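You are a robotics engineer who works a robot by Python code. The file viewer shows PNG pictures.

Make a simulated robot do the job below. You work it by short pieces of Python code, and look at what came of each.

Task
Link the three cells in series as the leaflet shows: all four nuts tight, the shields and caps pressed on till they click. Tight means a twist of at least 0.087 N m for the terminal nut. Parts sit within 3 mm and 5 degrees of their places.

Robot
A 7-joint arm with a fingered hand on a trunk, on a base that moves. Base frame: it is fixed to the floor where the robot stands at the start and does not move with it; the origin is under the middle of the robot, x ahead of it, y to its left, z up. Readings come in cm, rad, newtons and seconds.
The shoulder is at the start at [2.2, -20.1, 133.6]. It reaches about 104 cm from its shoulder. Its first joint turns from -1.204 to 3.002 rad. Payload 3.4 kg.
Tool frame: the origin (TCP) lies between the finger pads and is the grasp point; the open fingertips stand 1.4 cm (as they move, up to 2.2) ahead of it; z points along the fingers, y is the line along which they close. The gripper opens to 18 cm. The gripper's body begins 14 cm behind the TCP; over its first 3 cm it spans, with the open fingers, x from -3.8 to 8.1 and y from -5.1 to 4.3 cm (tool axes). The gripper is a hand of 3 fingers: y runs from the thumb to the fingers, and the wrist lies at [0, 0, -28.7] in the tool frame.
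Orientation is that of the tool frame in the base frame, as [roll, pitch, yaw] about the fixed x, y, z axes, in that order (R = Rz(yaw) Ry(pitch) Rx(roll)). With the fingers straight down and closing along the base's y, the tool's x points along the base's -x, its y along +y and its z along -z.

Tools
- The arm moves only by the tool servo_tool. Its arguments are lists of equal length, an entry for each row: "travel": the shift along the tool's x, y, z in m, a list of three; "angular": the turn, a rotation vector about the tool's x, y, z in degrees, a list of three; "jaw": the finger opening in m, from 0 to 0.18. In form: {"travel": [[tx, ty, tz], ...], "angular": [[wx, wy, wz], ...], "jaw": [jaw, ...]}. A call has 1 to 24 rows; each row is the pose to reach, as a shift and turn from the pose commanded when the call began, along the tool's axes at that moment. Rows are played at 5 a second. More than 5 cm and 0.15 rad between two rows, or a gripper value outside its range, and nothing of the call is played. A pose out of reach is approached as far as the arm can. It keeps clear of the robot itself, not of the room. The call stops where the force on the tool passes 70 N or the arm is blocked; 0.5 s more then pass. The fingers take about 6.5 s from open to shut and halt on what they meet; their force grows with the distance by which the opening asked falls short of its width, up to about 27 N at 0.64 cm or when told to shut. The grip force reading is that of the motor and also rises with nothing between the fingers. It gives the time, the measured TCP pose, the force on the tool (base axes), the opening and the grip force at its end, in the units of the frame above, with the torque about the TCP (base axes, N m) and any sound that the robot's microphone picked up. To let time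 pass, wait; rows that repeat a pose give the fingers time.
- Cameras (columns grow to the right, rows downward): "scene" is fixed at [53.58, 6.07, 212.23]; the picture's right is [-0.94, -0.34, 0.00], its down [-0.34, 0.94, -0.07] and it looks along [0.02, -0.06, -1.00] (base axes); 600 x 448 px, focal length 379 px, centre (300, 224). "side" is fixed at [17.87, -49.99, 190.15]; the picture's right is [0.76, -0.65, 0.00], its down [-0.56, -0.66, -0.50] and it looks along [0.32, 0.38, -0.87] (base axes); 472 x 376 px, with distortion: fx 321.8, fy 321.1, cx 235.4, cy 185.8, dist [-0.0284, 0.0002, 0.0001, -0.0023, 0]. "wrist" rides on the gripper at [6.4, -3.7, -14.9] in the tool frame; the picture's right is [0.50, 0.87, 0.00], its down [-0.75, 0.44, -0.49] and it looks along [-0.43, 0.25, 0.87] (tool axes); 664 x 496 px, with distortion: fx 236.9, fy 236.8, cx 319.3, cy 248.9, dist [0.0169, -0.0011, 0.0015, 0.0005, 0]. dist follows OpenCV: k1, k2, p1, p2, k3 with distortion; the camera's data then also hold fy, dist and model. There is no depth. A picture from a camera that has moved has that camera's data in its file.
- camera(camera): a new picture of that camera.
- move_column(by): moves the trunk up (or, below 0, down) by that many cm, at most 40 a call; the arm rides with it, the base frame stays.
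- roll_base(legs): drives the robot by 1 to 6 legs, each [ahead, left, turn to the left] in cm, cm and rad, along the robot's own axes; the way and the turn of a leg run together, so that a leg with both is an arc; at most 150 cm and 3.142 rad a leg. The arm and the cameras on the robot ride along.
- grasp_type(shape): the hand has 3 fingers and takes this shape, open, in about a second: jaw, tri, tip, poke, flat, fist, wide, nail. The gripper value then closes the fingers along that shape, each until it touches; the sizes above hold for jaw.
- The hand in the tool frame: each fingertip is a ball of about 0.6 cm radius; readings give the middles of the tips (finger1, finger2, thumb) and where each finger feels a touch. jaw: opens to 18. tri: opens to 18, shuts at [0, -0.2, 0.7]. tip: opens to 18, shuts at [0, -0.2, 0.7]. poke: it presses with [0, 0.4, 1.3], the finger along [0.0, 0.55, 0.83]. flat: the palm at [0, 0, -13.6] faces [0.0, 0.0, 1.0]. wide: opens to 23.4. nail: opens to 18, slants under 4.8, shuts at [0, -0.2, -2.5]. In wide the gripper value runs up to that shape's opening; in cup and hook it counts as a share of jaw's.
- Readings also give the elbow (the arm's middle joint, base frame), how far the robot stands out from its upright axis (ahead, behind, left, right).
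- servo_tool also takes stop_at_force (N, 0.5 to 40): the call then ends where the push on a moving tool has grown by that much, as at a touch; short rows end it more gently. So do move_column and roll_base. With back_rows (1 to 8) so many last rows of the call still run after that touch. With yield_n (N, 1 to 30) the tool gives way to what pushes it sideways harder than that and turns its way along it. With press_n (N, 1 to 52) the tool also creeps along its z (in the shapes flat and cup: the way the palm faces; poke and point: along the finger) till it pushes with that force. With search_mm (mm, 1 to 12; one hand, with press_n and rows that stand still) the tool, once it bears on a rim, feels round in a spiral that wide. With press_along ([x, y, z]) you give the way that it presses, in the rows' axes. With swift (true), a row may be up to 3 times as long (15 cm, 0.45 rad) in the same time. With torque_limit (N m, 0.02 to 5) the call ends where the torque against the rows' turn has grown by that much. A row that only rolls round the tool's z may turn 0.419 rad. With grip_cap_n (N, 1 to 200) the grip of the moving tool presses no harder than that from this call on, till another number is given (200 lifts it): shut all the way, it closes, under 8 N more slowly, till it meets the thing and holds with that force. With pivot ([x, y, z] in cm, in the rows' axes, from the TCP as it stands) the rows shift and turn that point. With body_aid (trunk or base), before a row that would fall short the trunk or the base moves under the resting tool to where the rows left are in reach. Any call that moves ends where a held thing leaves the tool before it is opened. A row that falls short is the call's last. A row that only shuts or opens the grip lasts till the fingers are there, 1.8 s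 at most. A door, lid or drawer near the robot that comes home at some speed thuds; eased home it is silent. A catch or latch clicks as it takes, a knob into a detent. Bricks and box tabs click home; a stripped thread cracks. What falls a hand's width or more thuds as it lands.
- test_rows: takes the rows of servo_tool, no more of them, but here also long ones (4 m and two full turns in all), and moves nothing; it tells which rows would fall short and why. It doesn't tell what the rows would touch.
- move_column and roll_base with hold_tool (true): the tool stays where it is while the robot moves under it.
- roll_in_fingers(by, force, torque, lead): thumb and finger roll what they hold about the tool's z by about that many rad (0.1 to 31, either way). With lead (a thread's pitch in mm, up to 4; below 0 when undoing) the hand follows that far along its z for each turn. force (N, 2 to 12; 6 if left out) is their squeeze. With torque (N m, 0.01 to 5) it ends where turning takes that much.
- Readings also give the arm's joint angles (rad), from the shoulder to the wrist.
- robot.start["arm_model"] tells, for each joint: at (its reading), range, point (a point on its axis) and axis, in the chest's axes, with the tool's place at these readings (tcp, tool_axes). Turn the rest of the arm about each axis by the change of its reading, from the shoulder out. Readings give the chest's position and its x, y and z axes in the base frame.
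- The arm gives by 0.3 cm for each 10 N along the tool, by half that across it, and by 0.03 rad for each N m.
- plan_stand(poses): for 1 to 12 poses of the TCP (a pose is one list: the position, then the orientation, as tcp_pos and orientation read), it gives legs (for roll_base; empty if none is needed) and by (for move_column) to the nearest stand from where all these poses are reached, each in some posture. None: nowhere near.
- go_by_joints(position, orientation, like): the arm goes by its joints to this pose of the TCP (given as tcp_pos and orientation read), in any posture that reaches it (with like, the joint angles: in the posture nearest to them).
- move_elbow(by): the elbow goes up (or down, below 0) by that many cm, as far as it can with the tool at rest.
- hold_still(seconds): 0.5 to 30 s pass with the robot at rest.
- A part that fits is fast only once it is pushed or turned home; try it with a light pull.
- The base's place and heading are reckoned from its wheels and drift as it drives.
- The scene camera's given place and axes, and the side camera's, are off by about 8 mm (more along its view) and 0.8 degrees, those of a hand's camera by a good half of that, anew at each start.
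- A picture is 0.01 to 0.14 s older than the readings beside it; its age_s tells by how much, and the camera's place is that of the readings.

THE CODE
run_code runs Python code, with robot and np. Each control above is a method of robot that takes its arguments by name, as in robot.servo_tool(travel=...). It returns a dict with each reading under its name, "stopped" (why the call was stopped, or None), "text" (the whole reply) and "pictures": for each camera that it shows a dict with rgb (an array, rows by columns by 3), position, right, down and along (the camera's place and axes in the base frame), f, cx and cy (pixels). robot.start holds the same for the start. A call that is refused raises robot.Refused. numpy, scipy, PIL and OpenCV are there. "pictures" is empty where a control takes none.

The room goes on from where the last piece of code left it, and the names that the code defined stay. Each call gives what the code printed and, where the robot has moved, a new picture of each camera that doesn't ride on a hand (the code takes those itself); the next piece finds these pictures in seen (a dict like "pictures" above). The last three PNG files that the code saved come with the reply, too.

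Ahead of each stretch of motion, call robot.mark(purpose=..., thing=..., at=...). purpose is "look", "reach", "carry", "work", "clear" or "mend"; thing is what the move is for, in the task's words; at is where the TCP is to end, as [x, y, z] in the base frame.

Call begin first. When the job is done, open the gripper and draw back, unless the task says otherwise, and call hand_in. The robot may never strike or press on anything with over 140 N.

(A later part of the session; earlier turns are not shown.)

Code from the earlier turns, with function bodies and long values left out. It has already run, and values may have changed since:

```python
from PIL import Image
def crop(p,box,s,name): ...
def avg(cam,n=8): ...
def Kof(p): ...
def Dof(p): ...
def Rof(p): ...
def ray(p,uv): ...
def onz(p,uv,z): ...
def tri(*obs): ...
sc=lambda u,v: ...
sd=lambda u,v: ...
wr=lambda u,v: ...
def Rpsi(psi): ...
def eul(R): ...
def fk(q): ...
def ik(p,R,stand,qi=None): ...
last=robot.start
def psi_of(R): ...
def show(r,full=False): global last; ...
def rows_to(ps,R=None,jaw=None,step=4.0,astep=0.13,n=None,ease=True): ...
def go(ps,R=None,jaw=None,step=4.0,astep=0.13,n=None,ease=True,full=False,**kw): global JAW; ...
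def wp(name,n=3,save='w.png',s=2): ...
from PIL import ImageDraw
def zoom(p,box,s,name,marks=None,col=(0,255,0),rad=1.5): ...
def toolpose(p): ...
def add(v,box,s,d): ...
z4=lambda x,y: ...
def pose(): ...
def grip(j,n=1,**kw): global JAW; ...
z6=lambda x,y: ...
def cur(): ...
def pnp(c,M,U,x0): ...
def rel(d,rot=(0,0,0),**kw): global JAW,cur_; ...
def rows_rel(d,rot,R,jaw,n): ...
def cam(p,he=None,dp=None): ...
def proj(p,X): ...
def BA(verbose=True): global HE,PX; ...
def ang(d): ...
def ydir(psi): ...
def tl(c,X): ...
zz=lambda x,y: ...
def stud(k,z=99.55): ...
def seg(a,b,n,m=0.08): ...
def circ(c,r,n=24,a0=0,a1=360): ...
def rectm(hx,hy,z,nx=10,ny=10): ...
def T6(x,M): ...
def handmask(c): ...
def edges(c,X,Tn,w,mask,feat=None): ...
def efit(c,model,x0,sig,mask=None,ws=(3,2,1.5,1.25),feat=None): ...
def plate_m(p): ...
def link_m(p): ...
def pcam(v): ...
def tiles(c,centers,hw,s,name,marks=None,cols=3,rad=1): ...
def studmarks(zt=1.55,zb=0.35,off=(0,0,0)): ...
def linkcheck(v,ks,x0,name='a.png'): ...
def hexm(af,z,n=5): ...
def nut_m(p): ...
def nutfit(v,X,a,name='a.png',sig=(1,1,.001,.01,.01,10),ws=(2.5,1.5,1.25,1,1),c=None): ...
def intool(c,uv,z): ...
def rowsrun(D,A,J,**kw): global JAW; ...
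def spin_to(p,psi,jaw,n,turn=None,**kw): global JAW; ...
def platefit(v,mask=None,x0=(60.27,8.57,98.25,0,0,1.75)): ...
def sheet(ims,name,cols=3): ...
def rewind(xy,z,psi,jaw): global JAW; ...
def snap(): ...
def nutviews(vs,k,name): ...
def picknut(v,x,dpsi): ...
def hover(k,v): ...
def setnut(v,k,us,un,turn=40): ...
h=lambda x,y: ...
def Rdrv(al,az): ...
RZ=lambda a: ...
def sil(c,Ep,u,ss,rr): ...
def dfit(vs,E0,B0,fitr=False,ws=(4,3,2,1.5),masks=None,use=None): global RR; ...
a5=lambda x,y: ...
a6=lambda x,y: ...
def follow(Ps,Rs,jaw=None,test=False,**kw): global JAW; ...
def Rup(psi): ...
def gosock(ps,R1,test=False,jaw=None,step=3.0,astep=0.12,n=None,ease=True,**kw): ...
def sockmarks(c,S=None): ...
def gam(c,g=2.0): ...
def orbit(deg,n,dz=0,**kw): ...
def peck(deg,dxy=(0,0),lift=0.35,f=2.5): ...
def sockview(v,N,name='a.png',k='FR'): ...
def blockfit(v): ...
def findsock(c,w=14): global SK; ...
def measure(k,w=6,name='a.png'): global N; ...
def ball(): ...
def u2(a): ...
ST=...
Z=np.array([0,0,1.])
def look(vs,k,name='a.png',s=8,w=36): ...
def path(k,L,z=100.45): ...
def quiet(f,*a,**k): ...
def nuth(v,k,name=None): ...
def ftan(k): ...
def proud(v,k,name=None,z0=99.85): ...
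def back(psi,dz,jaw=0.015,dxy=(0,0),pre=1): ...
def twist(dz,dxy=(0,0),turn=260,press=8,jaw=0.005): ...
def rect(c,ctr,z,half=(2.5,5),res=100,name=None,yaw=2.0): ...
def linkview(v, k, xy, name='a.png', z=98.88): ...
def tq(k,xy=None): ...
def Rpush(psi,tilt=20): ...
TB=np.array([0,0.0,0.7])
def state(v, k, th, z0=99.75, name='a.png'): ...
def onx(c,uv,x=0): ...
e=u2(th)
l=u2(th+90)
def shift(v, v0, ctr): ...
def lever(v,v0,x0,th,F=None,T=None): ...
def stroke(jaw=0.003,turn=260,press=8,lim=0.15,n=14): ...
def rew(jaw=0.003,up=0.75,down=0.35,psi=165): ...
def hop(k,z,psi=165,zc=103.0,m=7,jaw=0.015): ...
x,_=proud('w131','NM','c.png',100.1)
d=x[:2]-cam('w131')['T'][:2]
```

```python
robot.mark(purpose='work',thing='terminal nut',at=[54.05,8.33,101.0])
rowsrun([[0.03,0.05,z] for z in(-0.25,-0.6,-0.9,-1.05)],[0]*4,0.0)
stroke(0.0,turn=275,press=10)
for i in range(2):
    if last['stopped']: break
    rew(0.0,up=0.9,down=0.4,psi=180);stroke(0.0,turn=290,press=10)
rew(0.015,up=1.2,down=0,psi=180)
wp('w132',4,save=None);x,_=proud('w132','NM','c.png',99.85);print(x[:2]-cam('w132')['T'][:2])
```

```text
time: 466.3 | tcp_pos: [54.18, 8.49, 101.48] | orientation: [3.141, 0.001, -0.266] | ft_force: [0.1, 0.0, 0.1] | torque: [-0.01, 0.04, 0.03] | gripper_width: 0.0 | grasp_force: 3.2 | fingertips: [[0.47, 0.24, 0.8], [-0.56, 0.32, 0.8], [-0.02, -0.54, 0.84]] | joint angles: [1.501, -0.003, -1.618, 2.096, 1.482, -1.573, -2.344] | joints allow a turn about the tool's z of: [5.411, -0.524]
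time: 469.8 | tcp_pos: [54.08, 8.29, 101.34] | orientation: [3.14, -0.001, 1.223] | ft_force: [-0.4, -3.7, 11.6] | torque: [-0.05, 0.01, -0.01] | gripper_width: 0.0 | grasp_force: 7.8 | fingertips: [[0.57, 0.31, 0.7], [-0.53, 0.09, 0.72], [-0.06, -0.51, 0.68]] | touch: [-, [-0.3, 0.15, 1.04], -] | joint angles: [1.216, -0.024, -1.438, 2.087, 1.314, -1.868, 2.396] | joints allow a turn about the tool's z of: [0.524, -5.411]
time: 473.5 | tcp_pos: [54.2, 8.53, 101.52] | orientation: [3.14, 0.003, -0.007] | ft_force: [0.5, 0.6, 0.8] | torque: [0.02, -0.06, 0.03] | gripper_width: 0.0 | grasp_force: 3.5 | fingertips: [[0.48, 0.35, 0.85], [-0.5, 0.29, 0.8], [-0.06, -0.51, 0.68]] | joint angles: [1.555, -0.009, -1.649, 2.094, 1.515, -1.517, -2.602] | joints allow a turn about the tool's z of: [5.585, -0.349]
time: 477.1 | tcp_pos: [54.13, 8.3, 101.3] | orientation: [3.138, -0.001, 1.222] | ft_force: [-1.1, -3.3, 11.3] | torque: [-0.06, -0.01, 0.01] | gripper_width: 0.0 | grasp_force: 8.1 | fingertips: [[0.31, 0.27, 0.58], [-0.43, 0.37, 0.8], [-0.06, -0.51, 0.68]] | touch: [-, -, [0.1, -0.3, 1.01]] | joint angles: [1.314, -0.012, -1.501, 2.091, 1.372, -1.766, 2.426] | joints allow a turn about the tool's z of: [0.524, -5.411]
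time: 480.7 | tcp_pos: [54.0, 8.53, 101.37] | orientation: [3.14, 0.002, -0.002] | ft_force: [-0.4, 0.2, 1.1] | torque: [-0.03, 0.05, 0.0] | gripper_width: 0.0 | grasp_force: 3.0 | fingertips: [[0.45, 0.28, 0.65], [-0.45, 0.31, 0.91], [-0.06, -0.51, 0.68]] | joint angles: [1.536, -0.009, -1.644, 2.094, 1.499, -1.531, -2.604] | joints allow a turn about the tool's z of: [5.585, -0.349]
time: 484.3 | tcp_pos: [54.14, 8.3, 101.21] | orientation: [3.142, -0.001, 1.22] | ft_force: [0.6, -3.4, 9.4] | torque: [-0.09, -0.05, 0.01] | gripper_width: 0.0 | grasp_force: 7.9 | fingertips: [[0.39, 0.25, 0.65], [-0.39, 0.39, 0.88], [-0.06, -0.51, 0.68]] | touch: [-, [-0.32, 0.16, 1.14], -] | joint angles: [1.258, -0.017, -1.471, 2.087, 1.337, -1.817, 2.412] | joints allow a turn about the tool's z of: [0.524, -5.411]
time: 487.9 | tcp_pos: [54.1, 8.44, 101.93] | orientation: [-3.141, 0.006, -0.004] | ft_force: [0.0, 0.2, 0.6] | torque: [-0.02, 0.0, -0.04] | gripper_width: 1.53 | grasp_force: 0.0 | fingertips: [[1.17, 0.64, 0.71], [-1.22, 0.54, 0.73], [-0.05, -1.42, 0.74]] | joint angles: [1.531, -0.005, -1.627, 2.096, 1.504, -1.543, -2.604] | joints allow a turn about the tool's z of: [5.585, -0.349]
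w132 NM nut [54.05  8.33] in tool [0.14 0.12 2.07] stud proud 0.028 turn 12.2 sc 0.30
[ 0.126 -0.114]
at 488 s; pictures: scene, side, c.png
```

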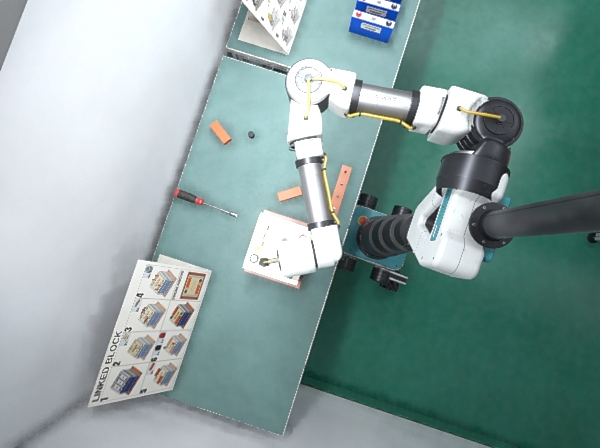

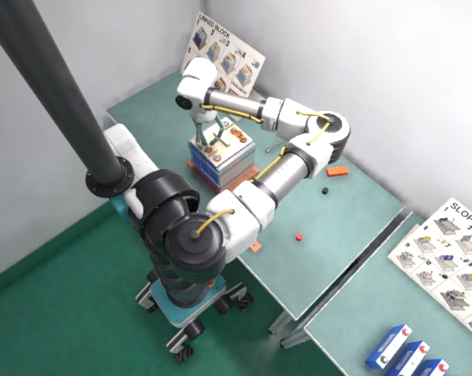

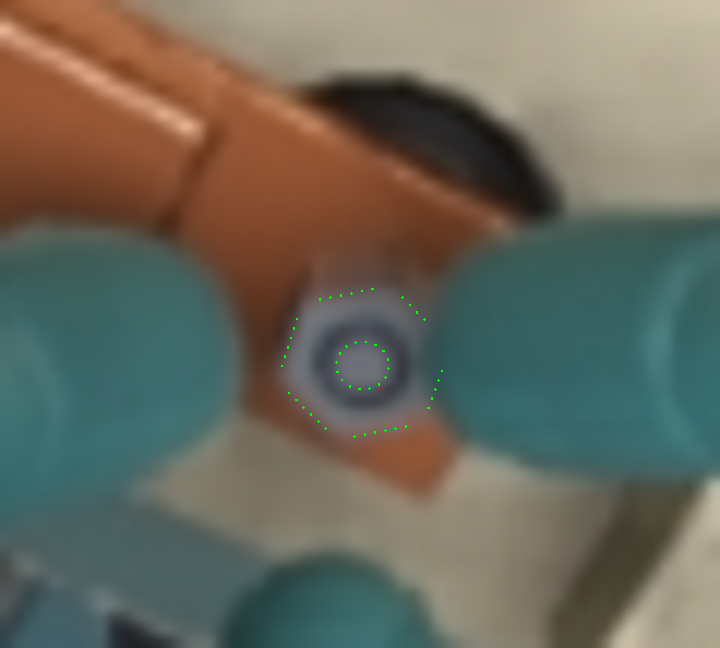

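```python
rowsrun([[0.02,-0.16,z] for z in(-0.15,-0.4,-0.7)],[0]*3,0.0)
stroke(0.0,turn=290,press=11)
if not last['stopped']:
    rew(0.0,up=0.9,down=0.4,psi=180);stroke(0.0,turn=290,press=12)
rew(0.015,up=1.2,down=0,psi=180)
wp('w133',4,save=None);x,_=proud('w133','NM','c.png',99.75);print(x[:2]-cam('w133')['T'][:2])
```

```text
time: 489.1 | tcp_pos: [54.04, 8.4, 101.32] | orientation: [-3.138, 0.007, -0.005] | ft_force: [-1.1, 0.8, 0.3] | torque: [0.0, 0.02, 0.01] | gripper_width: 0.03 | grasp_force: 2.9 | fingertips: [[0.49, 0.37, 0.89], [-0.47, 0.38, 0.61], [0.04, -0.46, 0.72]] | joint angles: [1.522, 0.002, -1.639, 2.1, 1.491, -1.536, -2.604] | joints allow a turn about the tool's z of: [5.585, -0.349]
time: 492.7 | tcp_pos: [54.08, 8.27, 101.27] | orientation: [3.141, -0.004, 1.222] | ft_force: [-0.5, 0.1, 9.9] | torque: [-0.01, 0.02, 0.03] | gripper_width: 0.03 | grasp_force: 7.9 | fingertips: [[0.49, 0.37, 0.89], [-0.47, 0.38, 0.61], [0.04, -0.29, 0.73]] | joint angles: [1.227, -0.017, -1.456, 2.091, 1.316, -1.843, 2.402] | joints allow a turn about the tool's z of: [0.524, -5.411]
time: 496.3 | tcp_pos: [54.14, 8.29, 101.26] | orientation: [-3.138, 0.003, 0.002] | ft_force: [-0.1, -0.9, 0.8] | torque: [0.02, 0.02, -0.02] | gripper_width: 0.03 | grasp_force: 3.1 | fingertips: [[0.49, 0.39, 0.74], [-0.49, 0.36, 0.79], [0.0, -0.41, 0.71]] | joint angles: [1.531, 0.0, -1.651, 2.1, 1.492, -1.524, -2.608] | joints allow a turn about the tool's z of: [5.585, -0.349]
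time: 500.0 | tcp_pos: [54.08, 8.21, 100.98] | orientation: [3.14, -0.003, 1.222] | ft_force: [-0.7, 0.5, 13.3] | torque: [0.02, -0.01, 0.02] | gripper_width: 0.03 | grasp_force: 8.1 | fingertips: [[0.54, 0.52, 0.67], [-0.45, 0.52, 0.67], [-0.04, -0.15, 0.59]] | touch: [-, -, [0.03, 0.0, 0.91]] | joint angles: [1.239, -0.014, -1.466, 2.091, 1.321, -1.827, 2.405] | joints allow a turn about the tool's z of: [0.524, -5.411]
time: 503.4 | tcp_pos: [54.06, 8.39, 101.79] | orientation: [3.14, 0.002, -0.004] | ft_force: [0.3, 0.7, 0.7] | torque: [0.0, 0.0, 0.0] | gripper_width: 1.55 | grasp_force: 0.0 | fingertips: [[1.21, 0.69, 0.72], [-1.28, 0.71, 0.66], [-0.01, -1.38, 0.67]] | joint angles: [1.552, -0.003, -1.648, 2.098, 1.511, -1.518, -2.601] | joints allow a turn about the tool's z of: [5.585, -0.349]
w133 NM nut [54.05  8.44] in tool [ 0.06 -0.05  2.02] stud proud 0.137 turn 19.4 sc 0.23
[0.056 0.051]
at 503 s; pictures: scene, side, c.png
```

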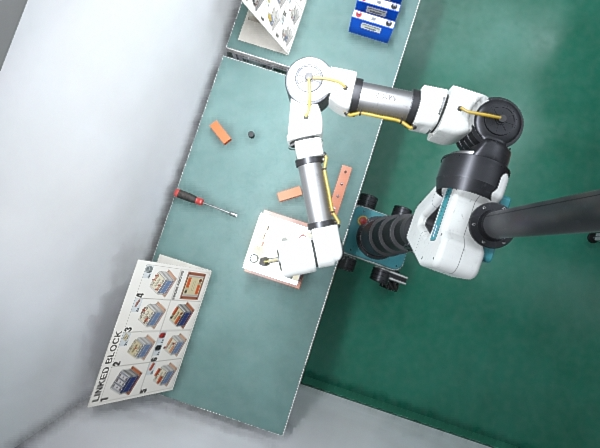

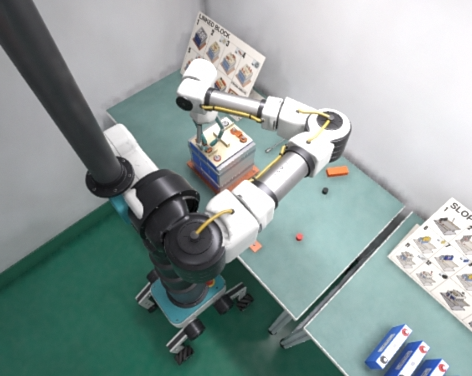

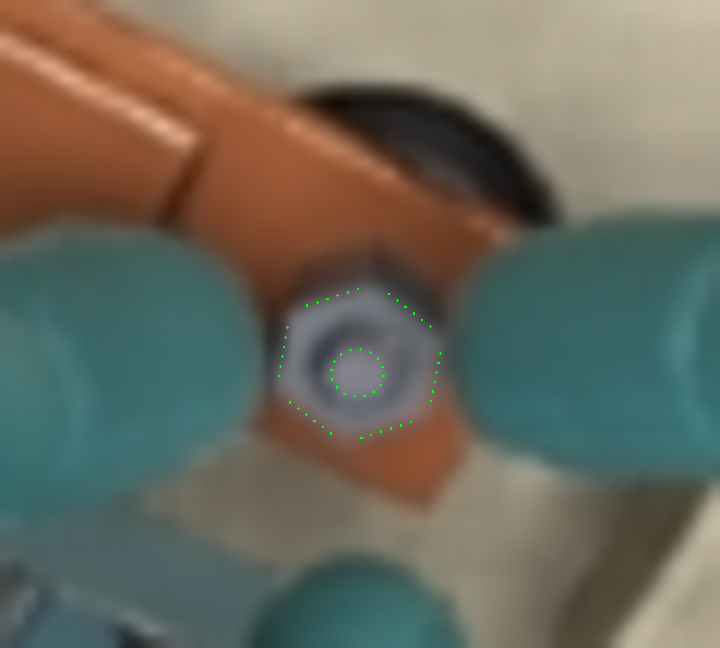

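```python
rowsrun([[0,0.04,z] for z in(-0.4,-0.8,-1.0,-1.0)],[0]*4,[0.007,0.007,0.007,0.0])
stroke(0.0,turn=200,press=12,n=11)
rowsrun([[0,0,0.6],[0,0,1.3]],[0,0],[0.0,0.015])
robot.mark(purpose='reach',thing='terminal nut',at=[53.88,13.33,101.4])
hop('NL',102.4,psi=180,zc=102.6,m=4)
wp('w134',4,save=None);x,_=proud('w134','NL','c.png',100.1);d=x[:2]-cam('w134')['T'][:2];print(d)
zoom(cam('w134'),(100,0,560,300),3,'a.png')
```

```text
time: 505.2 | tcp_pos: [54.07, 8.38, 100.9] | orientation: [3.141, 0.001, -0.006] | ft_force: [0.2, -0.2, 3.8] | torque: [-0.01, 0.02, 0.0] | gripper_width: 0.16 | grasp_force: 7.2 | fingertips: [[0.61, 0.27, 0.66], [-0.56, 0.22, 0.77], [0.03, -0.51, 0.65]] | touch: [[0.47, 0.46, 1.31], [-0.36, 0.08, 1.09], -] | joint angles: [1.541, -0.005, -1.663, 2.096, 1.494, -1.51, -2.601] | joints allow a turn about the tool's z of: [5.585, -0.349]
time: 508.1 | tcp_pos: [54.23, 8.28, 100.86] | orientation: [3.142, 0.0, 2.79] | ft_force: [2.9, -4.2, 12.0] | torque: [-0.09, -0.02, 0.06] | gripper_width: 0.21 | grasp_force: 7.7 | fingertips: [[0.86, -0.26, 0.61], [0.12, 0.9, 0.55], [0.01, -0.41, 0.56]] | touch: [[0.56, -0.11, 1.01], [0.01, 0.51, 1.29], [0.12, -0.43, 1.08]] | joint angles: [1.375, -0.003, -1.559, 2.087, 1.401, -1.684, 0.864] | joints allow a turn about the tool's z of: [2.094, -3.84]
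time: 509.1 | tcp_pos: [54.08, 8.4, 101.71] | orientation: [3.141, -0.002, 2.787] | ft_force: [0.0, -0.4, 0.6] | torque: [0.0, -0.03, -0.03] | gripper_width: 1.59 | grasp_force: 0.0 | fingertips: [[1.09, 0.52, 0.68], [-1.12, 0.73, 0.7], [0.02, -1.33, 0.71]] | joint angles: [1.386, -0.007, -1.541, 2.094, 1.419, -1.693, 0.873] | joints allow a turn about the tool's z of: [2.094, -3.84]
time: 512.1 | tcp_pos: [53.93, 13.44, 102.39] | orientation: [-3.14, 0.0, 0.002] | ft_force: [0.6, -0.4, -0.5] | torque: [0.02, -0.02, 0.02] | gripper_width: 1.63 | grasp_force: 0.0 | fingertips: [[1.2, 0.66, 0.74], [-1.18, 0.66, 0.75], [0.02, -1.33, 0.71]] | joint angles: [1.511, -0.126, -1.6, 1.963, 1.497, -1.578, -2.623] | joints allow a turn about the tool's z of: [5.585, -0.349]
w134 NL nut [53.96 13.43] in tool [ 0.05 -0.03  2.35] stud proud -0.128 turn 45.5 sc 0.28
[0.049 0.039]
at 512 s; pictures: scene, side, c.png, a.png
```

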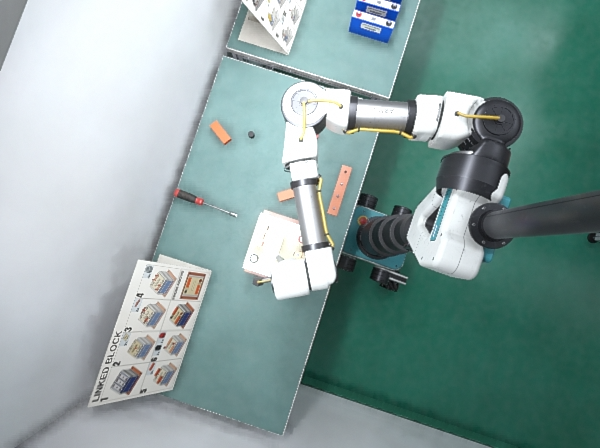

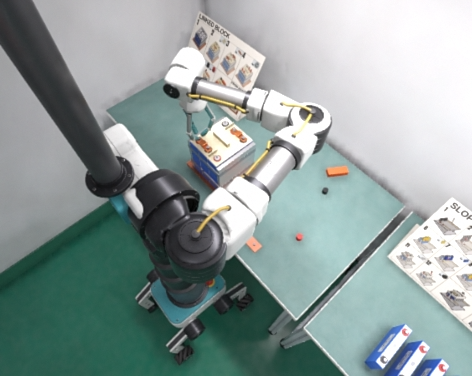

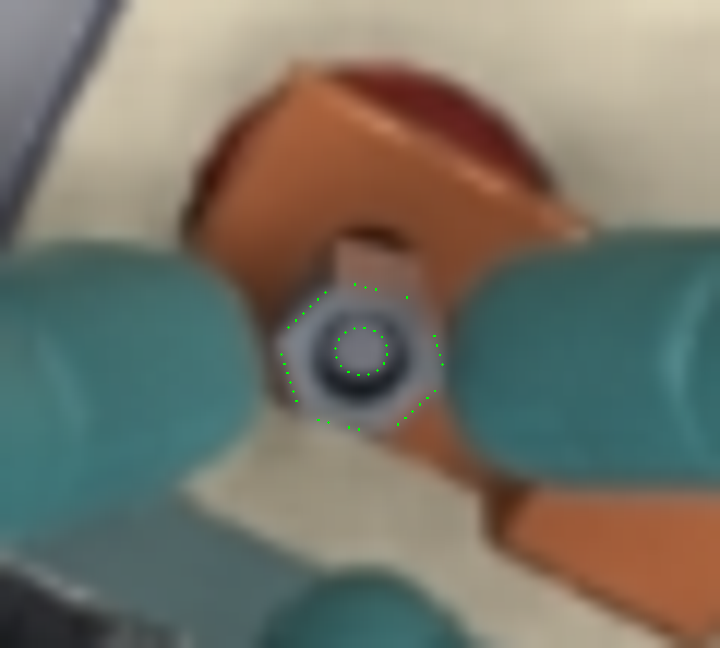

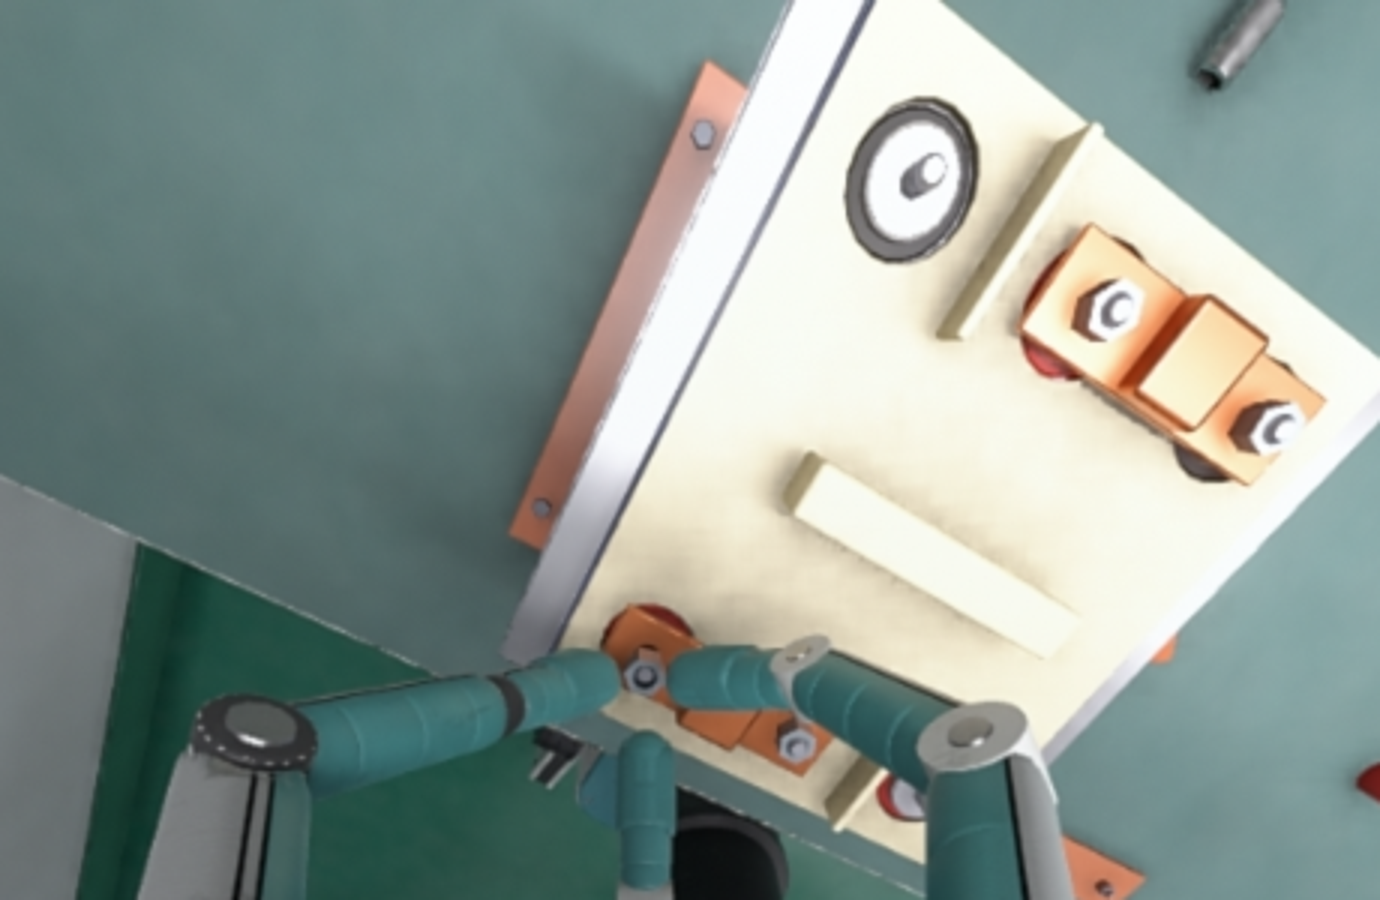

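```python
for k in('FR','FM','NM'): proud('w134',k,None,99.76)
robot.mark(purpose='work',thing='terminal nut',at=[53.9,13.36,101.0])
rowsrun([[-0.03,-0.02,z] for z in(-0.25,-0.55,-0.8,-0.95)],[0]*4,0.0)
stroke(0.0,turn=290,press=10)
for i in range(3):
    if last['stopped']: break
    rew(0.0,up=0.9,down=0.4,psi=180);stroke(0.0,turn=290,press=11)
rew(0.015,up=1.2,down=0,psi=180)
wp('w135',4,save=None);x,_=proud('w135','NL','c.png',99.8);print(x[:2]-cam('w135')['T'][:2])
```

```text
w134 FR nut [66.46  3.95] in tool [12.52  9.49  2.66] stud proud 0.160 turn 18.6 sc 0.30
w134 FM nut [66.27  8.92] in tool [12.35  4.52  2.67] stud proud 0.138 turn 32.2 sc 0.22
w134 NM nut [54.14  8.47] in tool [0.22 4.94 2.67] stud proud 0.143 turn 29.6 sc 0.22
time: 513.4 | tcp_pos: [53.82, 13.32, 101.58] | orientation: [-3.138, -0.003, -0.001] | ft_force: [-0.1, -1.0, 3.6] | torque: [-0.02, -0.05, -0.02] | gripper_width: 0.0 | grasp_force: 3.0 | fingertips: [[0.49, 0.32, 0.8], [-0.63, 0.27, 0.77], [-0.03, -0.58, 0.69]] | joint angles: [1.497, -0.124, -1.618, 1.963, 1.48, -1.567, -2.62] | joints allow a turn about the tool's z of: [5.585, -0.349]
time: 517.2 | tcp_pos: [53.98, 13.35, 101.29] | orientation: [3.139, -0.006, 1.22] | ft_force: [3.9, 1.9, 10.0] | torque: [0.04, -0.07, 0.02] | gripper_width: 0.0 | grasp_force: 8.2 | fingertips: [[0.49, 0.32, 0.8], [-0.63, 0.27, 0.77], [0.02, -0.5, 0.61]] | touch: [[0.26, 0.22, 1.1], [-0.3, 0.11, 0.96], -] | joint angles: [1.166, -0.154, -1.421, 1.953, 1.246, -1.906, 2.37] | joints allow a turn about the tool's z of: [0.698, -5.411]
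time: 520.7 | tcp_pos: [53.92, 13.36, 101.5] | orientation: [3.137, 0.0, 0.006] | ft_force: [0.1, -0.1, 0.3] | torque: [-0.02, -0.02, 0.0] | gripper_width: 0.0 | grasp_force: 3.1 | fingertips: [[0.53, 0.23, 0.74], [-0.54, 0.15, 0.78], [0.08, -0.61, 0.75]] | joint angles: [1.531, -0.129, -1.63, 1.96, 1.51, -1.545, -2.625] | joints allow a turn about the tool's z of: [5.585, -0.349]
time: 524.4 | tcp_pos: [53.89, 13.43, 101.34] | orientation: [3.135, -0.004, 1.226] | ft_force: [2.4, -0.2, 10.6] | torque: [0.0, -0.08, -0.02] | gripper_width: 0.32 | grasp_force: 2.7 | fingertips: [[0.42, 0.27, 0.65], [-0.51, 0.35, 0.7], [0.12, -0.58, 0.66]] | touch: [[0.23, 0.06, 1.1], -, -] | joint angles: [1.251, -0.141, -1.468, 1.955, 1.312, -1.827, 2.391] | joints allow a turn about the tool's z of: [0.698, -5.411]
time: 528.2 | tcp_pos: [53.96, 13.23, 101.24] | orientation: [3.141, 0.001, 0.0] | ft_force: [-0.3, -0.4, 3.7] | torque: [0.02, -0.05, -0.01] | gripper_width: 0.19 | grasp_force: 3.6 | fingertips: [[0.39, 0.3, 0.67], [-0.53, 0.19, 0.65], [-0.03, -0.65, 0.76]] | joint angles: [1.546, -0.129, -1.646, 1.96, 1.515, -1.517, -2.62] | joints allow a turn about the tool's z of: [5.585, -0.349]
time: 531.8 | tcp_pos: [53.97, 13.3, 101.22] | orientation: [-3.14, -0.009, 1.225] | ft_force: [1.4, 1.5, 10.6] | torque: [0.0, -0.04, -0.04] | gripper_width: 0.11 | grasp_force: 2.9 | fingertips: [[0.43, 0.32, 0.53], [-0.53, 0.19, 0.65], [-0.01, -0.6, 0.78]] | touch: [[0.21, 0.17, 1.11], [-0.36, 0.18, 0.97], -] | joint angles: [1.283, -0.133, -1.489, 1.958, 1.335, -1.784, 2.398] | joints allow a turn about the tool's z of: [0.698, -5.411]
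time: 535.5 | tcp_pos: [53.81, 13.48, 101.33] | orientation: [-3.141, 0.001, -0.006] | ft_force: [0.5, 0.3, 0.9] | torque: [-0.01, 0.0, 0.0] | gripper_width: 0.07 | grasp_force: 3.0 | fingertips: [[0.38, 0.31, 0.63], [-0.63, 0.23, 0.85], [-0.01, -0.6, 0.78]] | joint angles: [1.525, -0.127, -1.639, 1.96, 1.499, -1.532, -2.613] | joints allow a turn about the tool's z of: [5.585, -0.349]
time: 539.1 | tcp_pos: [53.89, 13.37, 101.03] | orientation: [3.139, -0.004, 1.216] | ft_force: [2.7, -1.6, 11.0] | torque: [-0.08, -0.05, -0.02] | gripper_width: 0.17 | grasp_force: 7.9 | fingertips: [[0.31, 0.35, 0.57], [-0.48, 0.26, 0.63], [-0.02, -0.52, 0.57]] | joint angles: [1.227, -0.145, -1.463, 1.951, 1.292, -1.843, 2.393] | joints allow a turn about the tool's z of: [0.698, -5.411]
time: 542.7 | tcp_pos: [53.86, 13.26, 101.75] | orientation: [-3.14, 0.003, 0.002] | ft_force: [-0.8, -0.5, -0.4] | torque: [0.02, 0.02, 0.02] | gripper_width: 1.53 | grasp_force: 0.1 | fingertips: [[1.18, 0.66, 0.73], [-1.24, 0.78, 0.62], [0.06, -1.4, 0.73]] | joint angles: [1.538, -0.126, -1.63, 1.963, 1.515, -1.532, -2.621] | joints allow a turn about the tool's z of: [5.585, -0.349]
w135 NL nut [53.94 13.38] in tool [ 0.15 -0.14  1.95] stud proud 0.089 turn 35.8 sc 0.29
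[0.138 0.143]
at 543 s; pictures: scene, side, c.png
```

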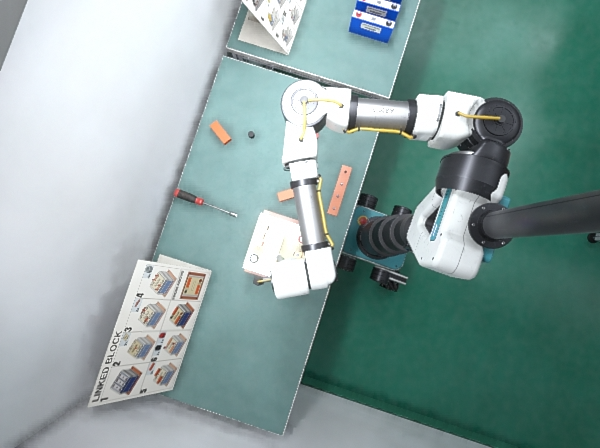

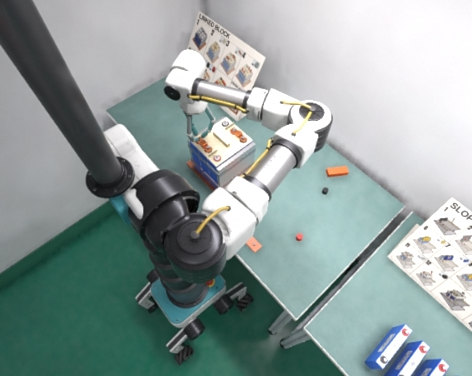

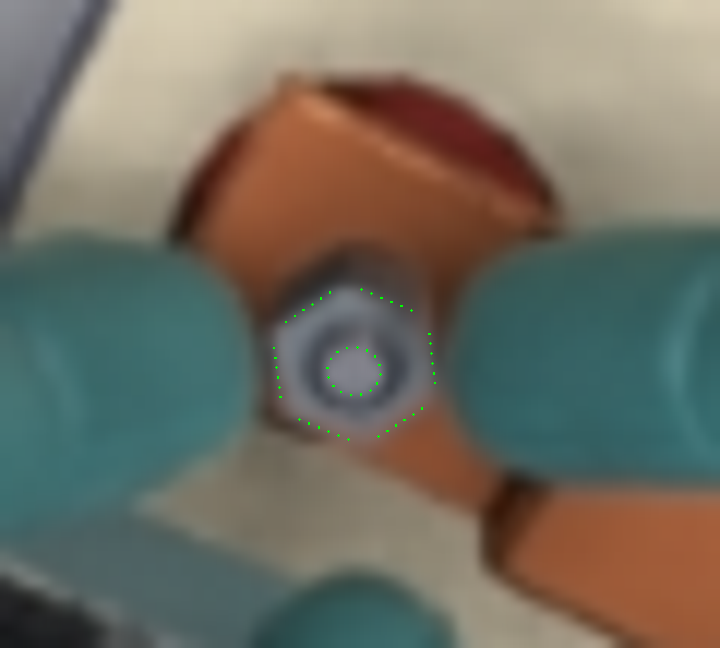

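```python
rowsrun([[0.1,0.07,z] for z in(-0.15,-0.35,-0.6)],[0]*3,0.0)
stroke(0.0,turn=290,press=12)
rew(0.015,up=1.2,down=0,psi=120)
wp('w136',4,save=None);x,_=proud('w136','NL','c.png',99.76);print(x[:2]-cam('w136')['T'][:2])
linkview('w136','NL',x[:2],'a.png')
```

```text
time: 543.8 | tcp_pos: [53.95, 13.38, 101.27] | orientation: [-3.14, 0.004, -0.001] | ft_force: [-0.3, -1.2, 1.1] | torque: [0.04, -0.02, 0.0] | gripper_width: 0.0 | grasp_force: 2.7 | fingertips: [[0.59, 0.29, 0.82], [-0.43, 0.26, 0.75], [-0.07, -0.57, 0.74]] | joint angles: [1.532, -0.127, -1.639, 1.957, 1.506, -1.529, -2.621] | joints allow a turn about the tool's z of: [5.585, -0.349]
time: 547.4 | tcp_pos: [54.08, 13.38, 101.01] | orientation: [3.14, -0.004, 1.221] | ft_force: [2.6, -2.0, 12.2] | torque: [-0.05, -0.08, 0.02] | gripper_width: 0.0 | grasp_force: 8.0 | fingertips: [[0.26, 0.23, 0.57], [-0.39, 0.3, 0.83], [-0.04, -0.46, 0.63]] | joint angles: [1.243, -0.141, -1.471, 1.951, 1.304, -1.824, 2.391] | joints allow a turn about the tool's z of: [0.698, -5.411]
time: 550.3 | tcp_pos: [53.87, 13.54, 101.81] | orientation: [3.14, 0.001, -1.053] | ft_force: [0.8, -0.7, -0.1] | torque: [-0.01, -0.02, -0.03] | gripper_width: 1.39 | grasp_force: 0.0 | fingertips: [[1.24, 0.66, 0.7], [-1.15, 0.64, 0.82], [-0.03, -1.37, 0.7]] | joint angles: [1.51, -0.127, -1.611, 1.96, 1.497, -1.566, -1.571] | joints allow a turn about the tool's z of: [4.538, -1.396]
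w136 NL nut [54.   13.43] in tool [ 0.09 -0.11  2.02] stud proud 0.127 turn 13.0 sc 0.32
[ 0.139 -0.024]
at 550 s; pictures: scene, side, c.png, a.png
```

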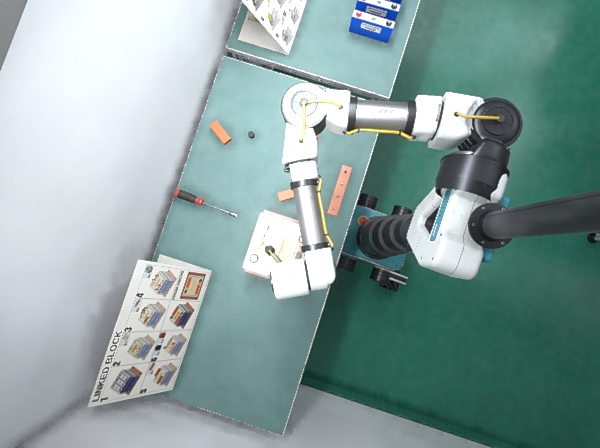

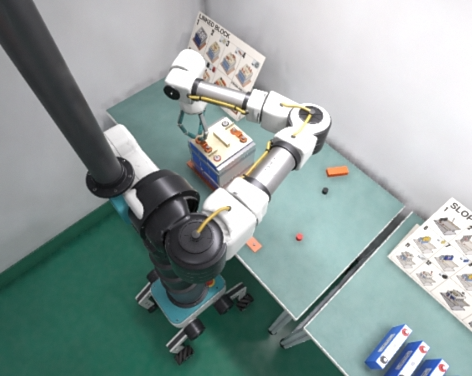

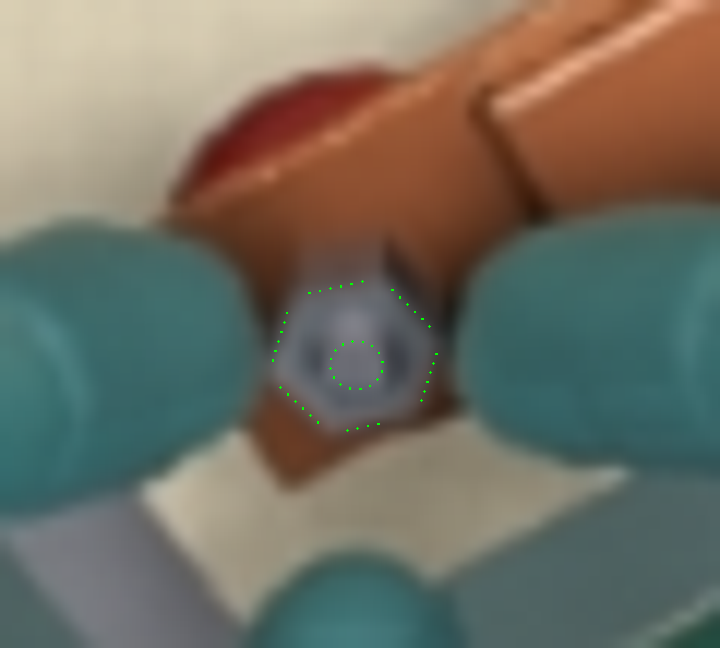

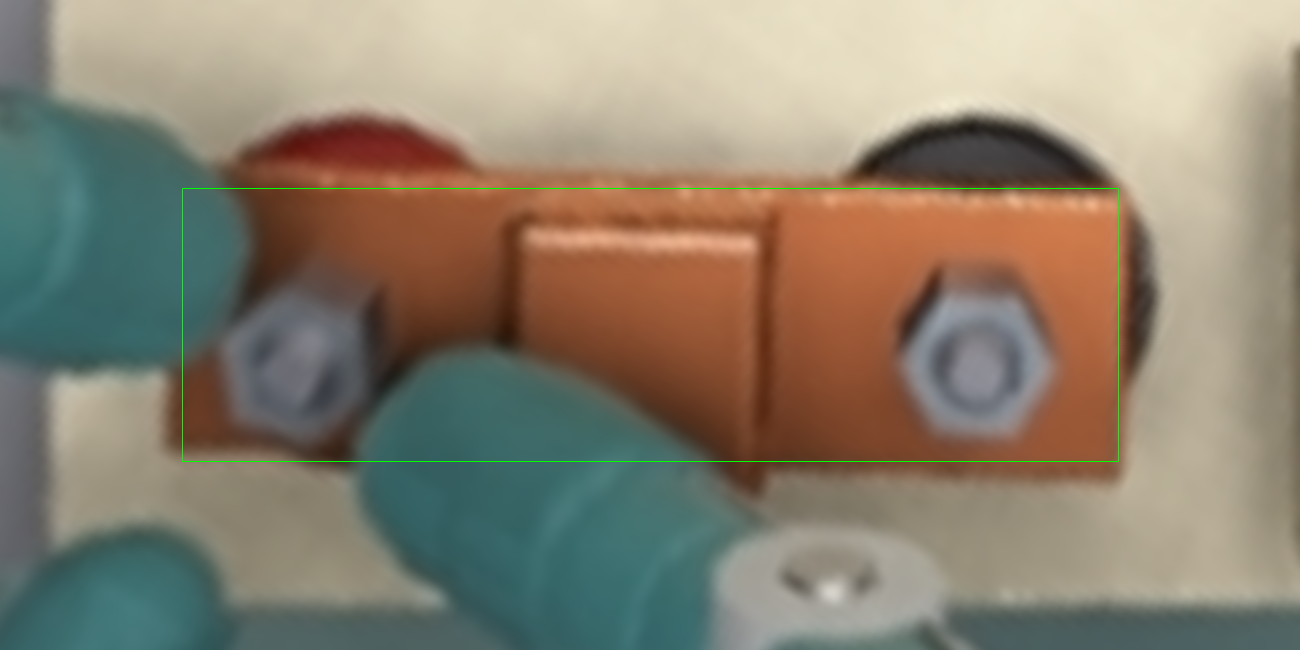

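```python
rowsrun([[0.08,-0.03,z] for z in(-0.4,-0.8,-1.0,-1.0)],[0]*4,[0.007,0.007,0.007,0.0])
stroke(0.0,turn=213,press=12,n=11)
rowsrun([[0,0,0.6],[0,0,1.5],[-0.3,0,2.3]],[0,0,0],[0.0,0.025,0.025])
wp('w137',6,save=None);x,_=proud('w137','NL','c.png',99.76)
for k in('NM','FM','FR'): proud('w137',k,None,99.76)
```

```text
time: 551.9 | tcp_pos: [53.71, 13.34, 100.94] | orientation: [3.141, 0.004, -1.055] | ft_force: [0.2, 0.3, 2.4] | torque: [0.01, 0.02, 0.01] | gripper_width: 0.47 | grasp_force: 8.0 | fingertips: [[0.53, 0.27, 0.58], [-0.45, 0.28, 0.57], [0.02, -0.65, 0.56]] | touch: [[0.42, 0.2, 1.09], -, -] | joint angles: [1.497, -0.126, -1.628, 1.958, 1.48, -1.555, -1.571] | joints allow a turn about the tool's z of: [4.712, -1.396]
time: 554.8 | tcp_pos: [53.93, 13.38, 100.89] | orientation: [3.138, -0.006, 1.52] | ft_force: [0.0, -2.6, 11.1] | torque: [-0.03, 0.02, 0.01] | gripper_width: 0.63 | grasp_force: 7.8 | fingertips: [[0.7, -0.15, 0.52], [0.24, 0.79, 0.46], [-0.04, -0.44, 0.52]] | touch: [-, [0.21, 0.41, 1.12], [0.14, -0.44, 0.92]] | joint angles: [1.272, -0.134, -1.494, 1.951, 1.321, -1.785, 2.098] | joints allow a turn about the tool's z of: [0.873, -5.061]
time: 556.0 | tcp_pos: [53.62, 13.56, 102.69] | orientation: [3.139, -0.003, 1.519] | ft_force: [0.4, -0.9, 0.1] | torque: [-0.02, -0.06, -0.01] | gripper_width: 2.37 | grasp_force: 0.0 | fingertips: [[1.58, 0.87, 0.73], [-1.57, 0.84, 0.68], [0.02, -1.83, 0.72]] | joint angles: [1.388, -0.133, -1.517, 1.969, 1.421, -1.716, 2.138] | joints allow a turn about the tool's z of: [0.873, -5.061]
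w137 NL nut [53.88 13.53] in tool [0.03 0.28 2.89] stud proud 0.154 turn 39.3 sc 0.24
w137 NM nut [54.06  8.51] in tool [-4.97  0.72  2.87] stud proud 0.118 turn 31.0 sc 0.23
w137 FM nut [66.24  8.95] in tool [-3.92 12.86  2.91] stud proud -0.074 turn 31.9 sc 0.24
w137 FR nut [66.39  4.01] in tool [-8.85 13.26  2.89] stud proud 0.033 turn 24.7 sc 0.37
at 556 s; pictures: scene, side, c.png
```

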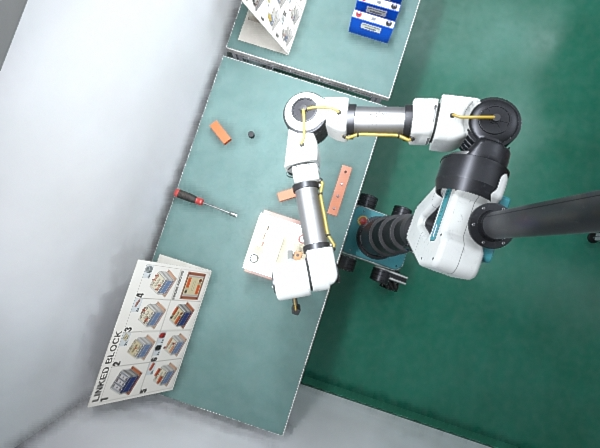

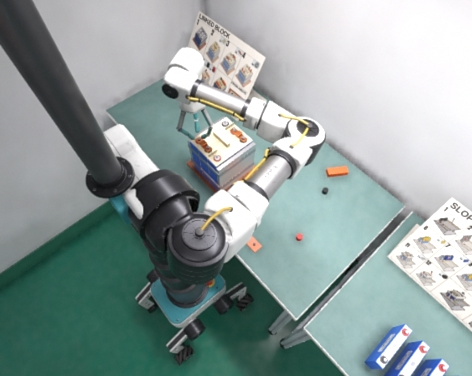

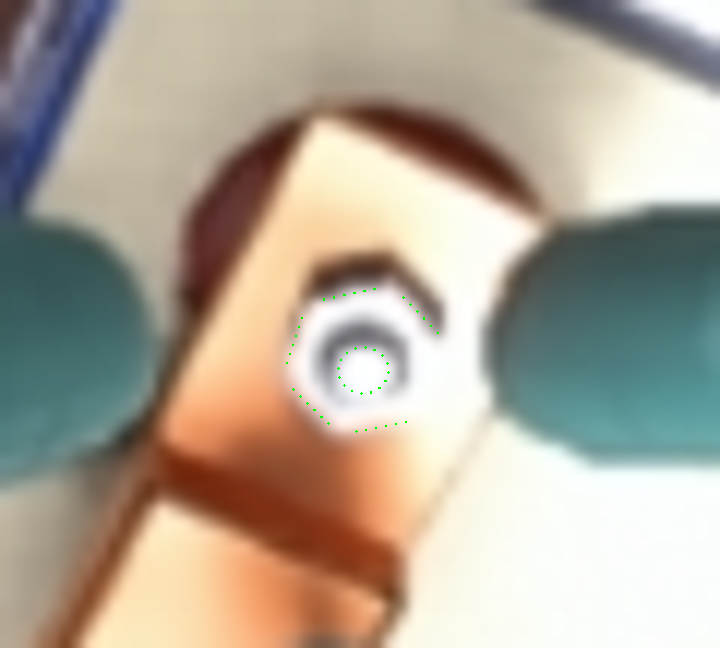

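```python
ST['NL']=np.array([53.89,13.40,0]);ST['NM']=np.array([54.06,8.40,0]);ST['FM']=np.array([66.24,8.82,0])
robot.mark(purpose='reach',thing='terminal nut',at=[52.1,13.5,100.3])
show(robot.grasp_type(shape='poke'));JAW=0.0
def before(k,th,left=0.2,via=(),zb=99.62):
    global e,l
    R=Rpush(th-90,-22);e=u2(th);l=u2(th+90);tb=ST[k]+left*l-1.6*e-R@TB
    P=list(via)+[tb+101.0*Z,tb+zb*Z]
    print(robot.test_rows(**rows_to(P,R,0.0,astep=0.12))['text'].split('\n')[0])
    go(list(via)+[tb+101.0*Z],R,0.0,astep=0.13,grip_cap_n=200)
    go([tb+zb*Z],R,0.0,n=4)
th=3;before('NL',th)
X0,d=state('w138','NL',th)
```

```text
time: 557.6 | tcp_pos: [53.64, 13.54, 102.71] | orientation: [3.141, -0.003, 1.519] | ft_force: [-0.6, 0.0, -0.5] | torque: [-0.05, 0.02, 0.02] | gripper_width: 0.0 | grasp_force: 0.1 | fingertips: [[1.31, 0.86, -4.51], [-1.18, 0.66, -4.11], [0.04, 0.21, 0.81]] | joint angles: [1.386, -0.131, -1.517, 1.969, 1.421, -1.716, 2.136]
every row is in reach
time: 559.3 | tcp_pos: [51.96, 13.35, 101.66] | orientation: [2.761, 0.004, 1.616] | ft_force: [0.6, -1.1, -0.9] | torque: [0.05, 0.0, 0.0] | gripper_width: 0.0 | grasp_force: 0.1 | fingertips: [[1.34, 0.82, -4.63], [-1.28, 0.8, -4.54], [-0.05, 0.02, 0.69]] | joint angles: [1.525, -0.255, -1.754, 2.15, 1.173, -1.735, 2.368] | joints allow a turn about the tool's z of: [0.698, -5.411]
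time: 560.4 | tcp_pos: [52.08, 13.72, 100.22] | orientation: [2.753, 0.0, 1.624] | ft_force: [0.0, 0.0, -1.0] | torque: [0.01, -0.01, 0.01] | gripper_width: 0.0 | grasp_force: 0.0 | fingertips: [[1.34, 0.82, -4.63], [-1.28, 0.8, -4.54], [-0.05, 0.02, 0.69]] | joint angles: [1.51, -0.262, -1.792, 2.14, 1.133, -1.714, 2.367] | joints allow a turn about the tool's z of: [0.698, -5.411]
w138 NL nut [53.87 13.37] in tool [-0.39  1.49  1.14] stud proud -0.122 turn 37.8 sc 0.22
ball left 0.34 behind 1.53 z 99.61 | F push 0.0 left 0.0 up -1.0 | torque 0.01
at 560 s; pictures: scene, side, a.png
```

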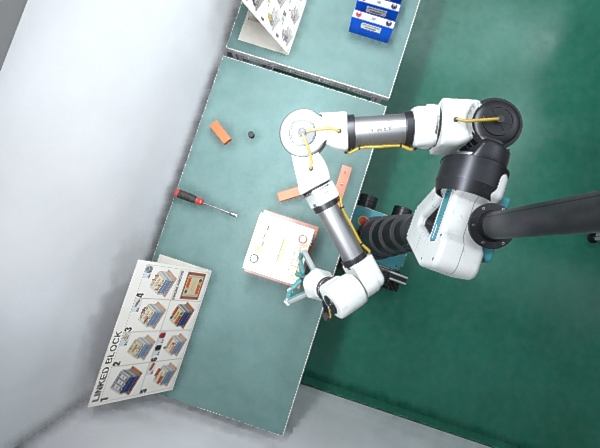

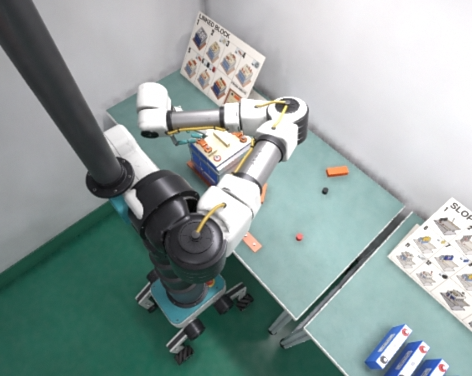

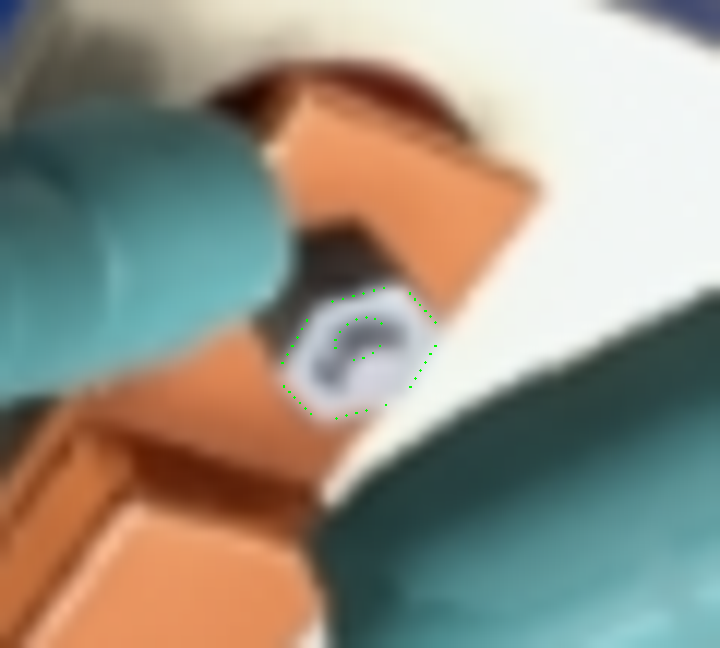

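```python
robot.mark(purpose='work',thing='terminal nut',at=[53.9,13.6,101.0])
def push1(left,behind,z,want=0.2):
    s=(want-left)*l+(99.68-z)*Z;g=behind-1.05
    rowsrun([s+0.25*g*e,s+g*e,s+(g+0.5)*e,s+(g+1.05)*e+0.05*Z,s+(g+1.5)*e+0.1*Z],[0]*5,0.0)
def sheetr(vs,v0,x0,name='b.png'):
    ims=[]
    for v in vs:
        s=shift(v,v0,x0)[0] if v!=v0 else 0;im,f=rect(cam(v),np.array(x0[:3])+s,99.75,half=(1.2,1.2),res=160,yaw=0);d=ImageDraw.Draw(im)
        V=[f(*(0.6*u2(x0[5]+60*i))[:2]) for i in range(6)];d.polygon(V,outline=(0,255,0));ims.append(im)
    W=Image.new('RGB',(sum(i.width for i in ims),ims[0].height))
    for i,m in enumerate(ims): W.paste(m,(i*m.width,0))
    W.save(name)
push1(0.39,1.53,99.61)
wp('w139',4,save=None);lever('w139','w138',X0,th);sheetr(['w138','w139'],'w138',X0)
```

```text
time: 561.9 | tcp_pos: [53.0, 13.51, 100.7] | orientation: [2.767, -0.001, 1.632] | ft_force: [-16.1, -1.3, 8.0] | torque: [-0.04, 0.28, -0.06] | gripper_width: 0.0 | grasp_force: 0.0 | fingertips: [[1.34, 0.82, -4.63], [-1.28, 0.8, -4.54], [0.05, -0.74, 0.87]] | touch: [-, -, [-0.42, -0.78, 1.6]] | joint angles: [1.515, -0.232, -1.775, 2.126, 1.145, -1.695, 2.316] | joints allow a turn about the tool's z of: [0.873, -5.411]
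w139 q 0.86 ball left 0.16 behind 1.14 | push 16.1 left 0.5 up 8.0 | twist by lever 0.029, by sensor -0.030
at 562 s; pictures: scene, side, b.png
```

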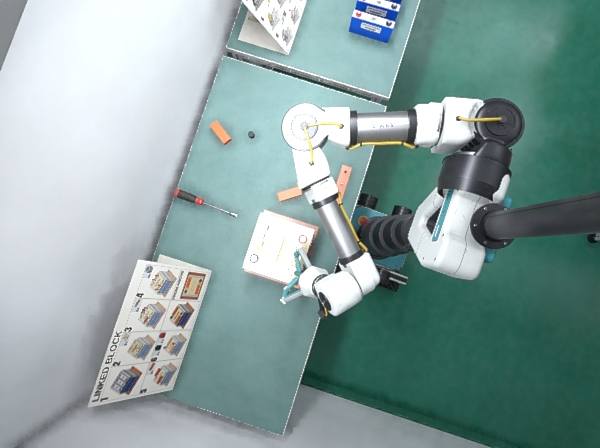

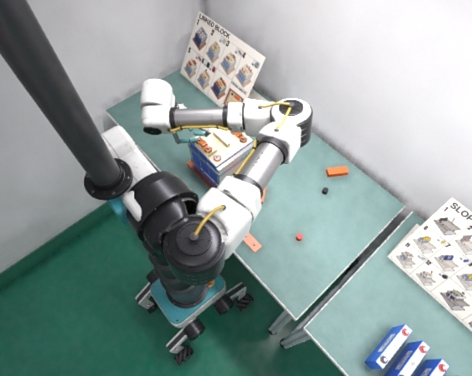

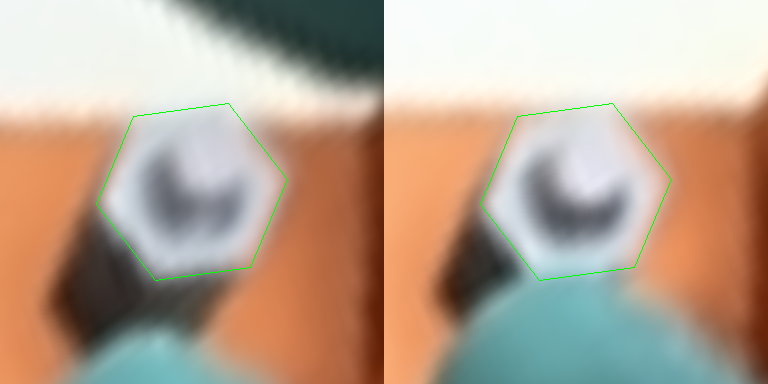

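```python
rowsrun([-0.7*e+0.1*Z,-1.4*e+0.2*Z+0.06*l,-1.4*e+0.2*Z+0.06*l,-0.9*e+0.12*Z+0.06*l,-0.4*e+0.05*Z+0.06*l,0.0*e+0.06*l+0.05*Z],[0]*6,0.0)
wp('w140',4,save=None);lever('w140','w138',X0,th);sheetr(['w138','w139','w140'],'w138',X0)
```

```text
time: 563.6 | tcp_pos: [53.04, 13.55, 100.75] | orientation: [2.763, -0.002, 1.633] | ft_force: [-17.3, -3.2, 10.9] | torque: [-0.01, 0.16, 0.04] | gripper_width: 0.0 | grasp_force: 0.1 | fingertips: [[1.34, 0.82, -4.63], [-1.28, 0.8, -4.54], [-0.04, -0.07, 0.71]] | touch: [-, -, [0.01, -0.07, 1.31]] | joint angles: [1.513, -0.236, -1.772, 2.124, 1.143, -1.702, 2.314] | joints allow a turn about the tool's z of: [0.873, -5.411]
w140 q 0.94 ball left 0.17 behind 0.61 | push 17.4 left 2.3 up 10.9 | twist by lever 0.041, by sensor 0.088
at 564 s; pictures: scene, side, b.png
```

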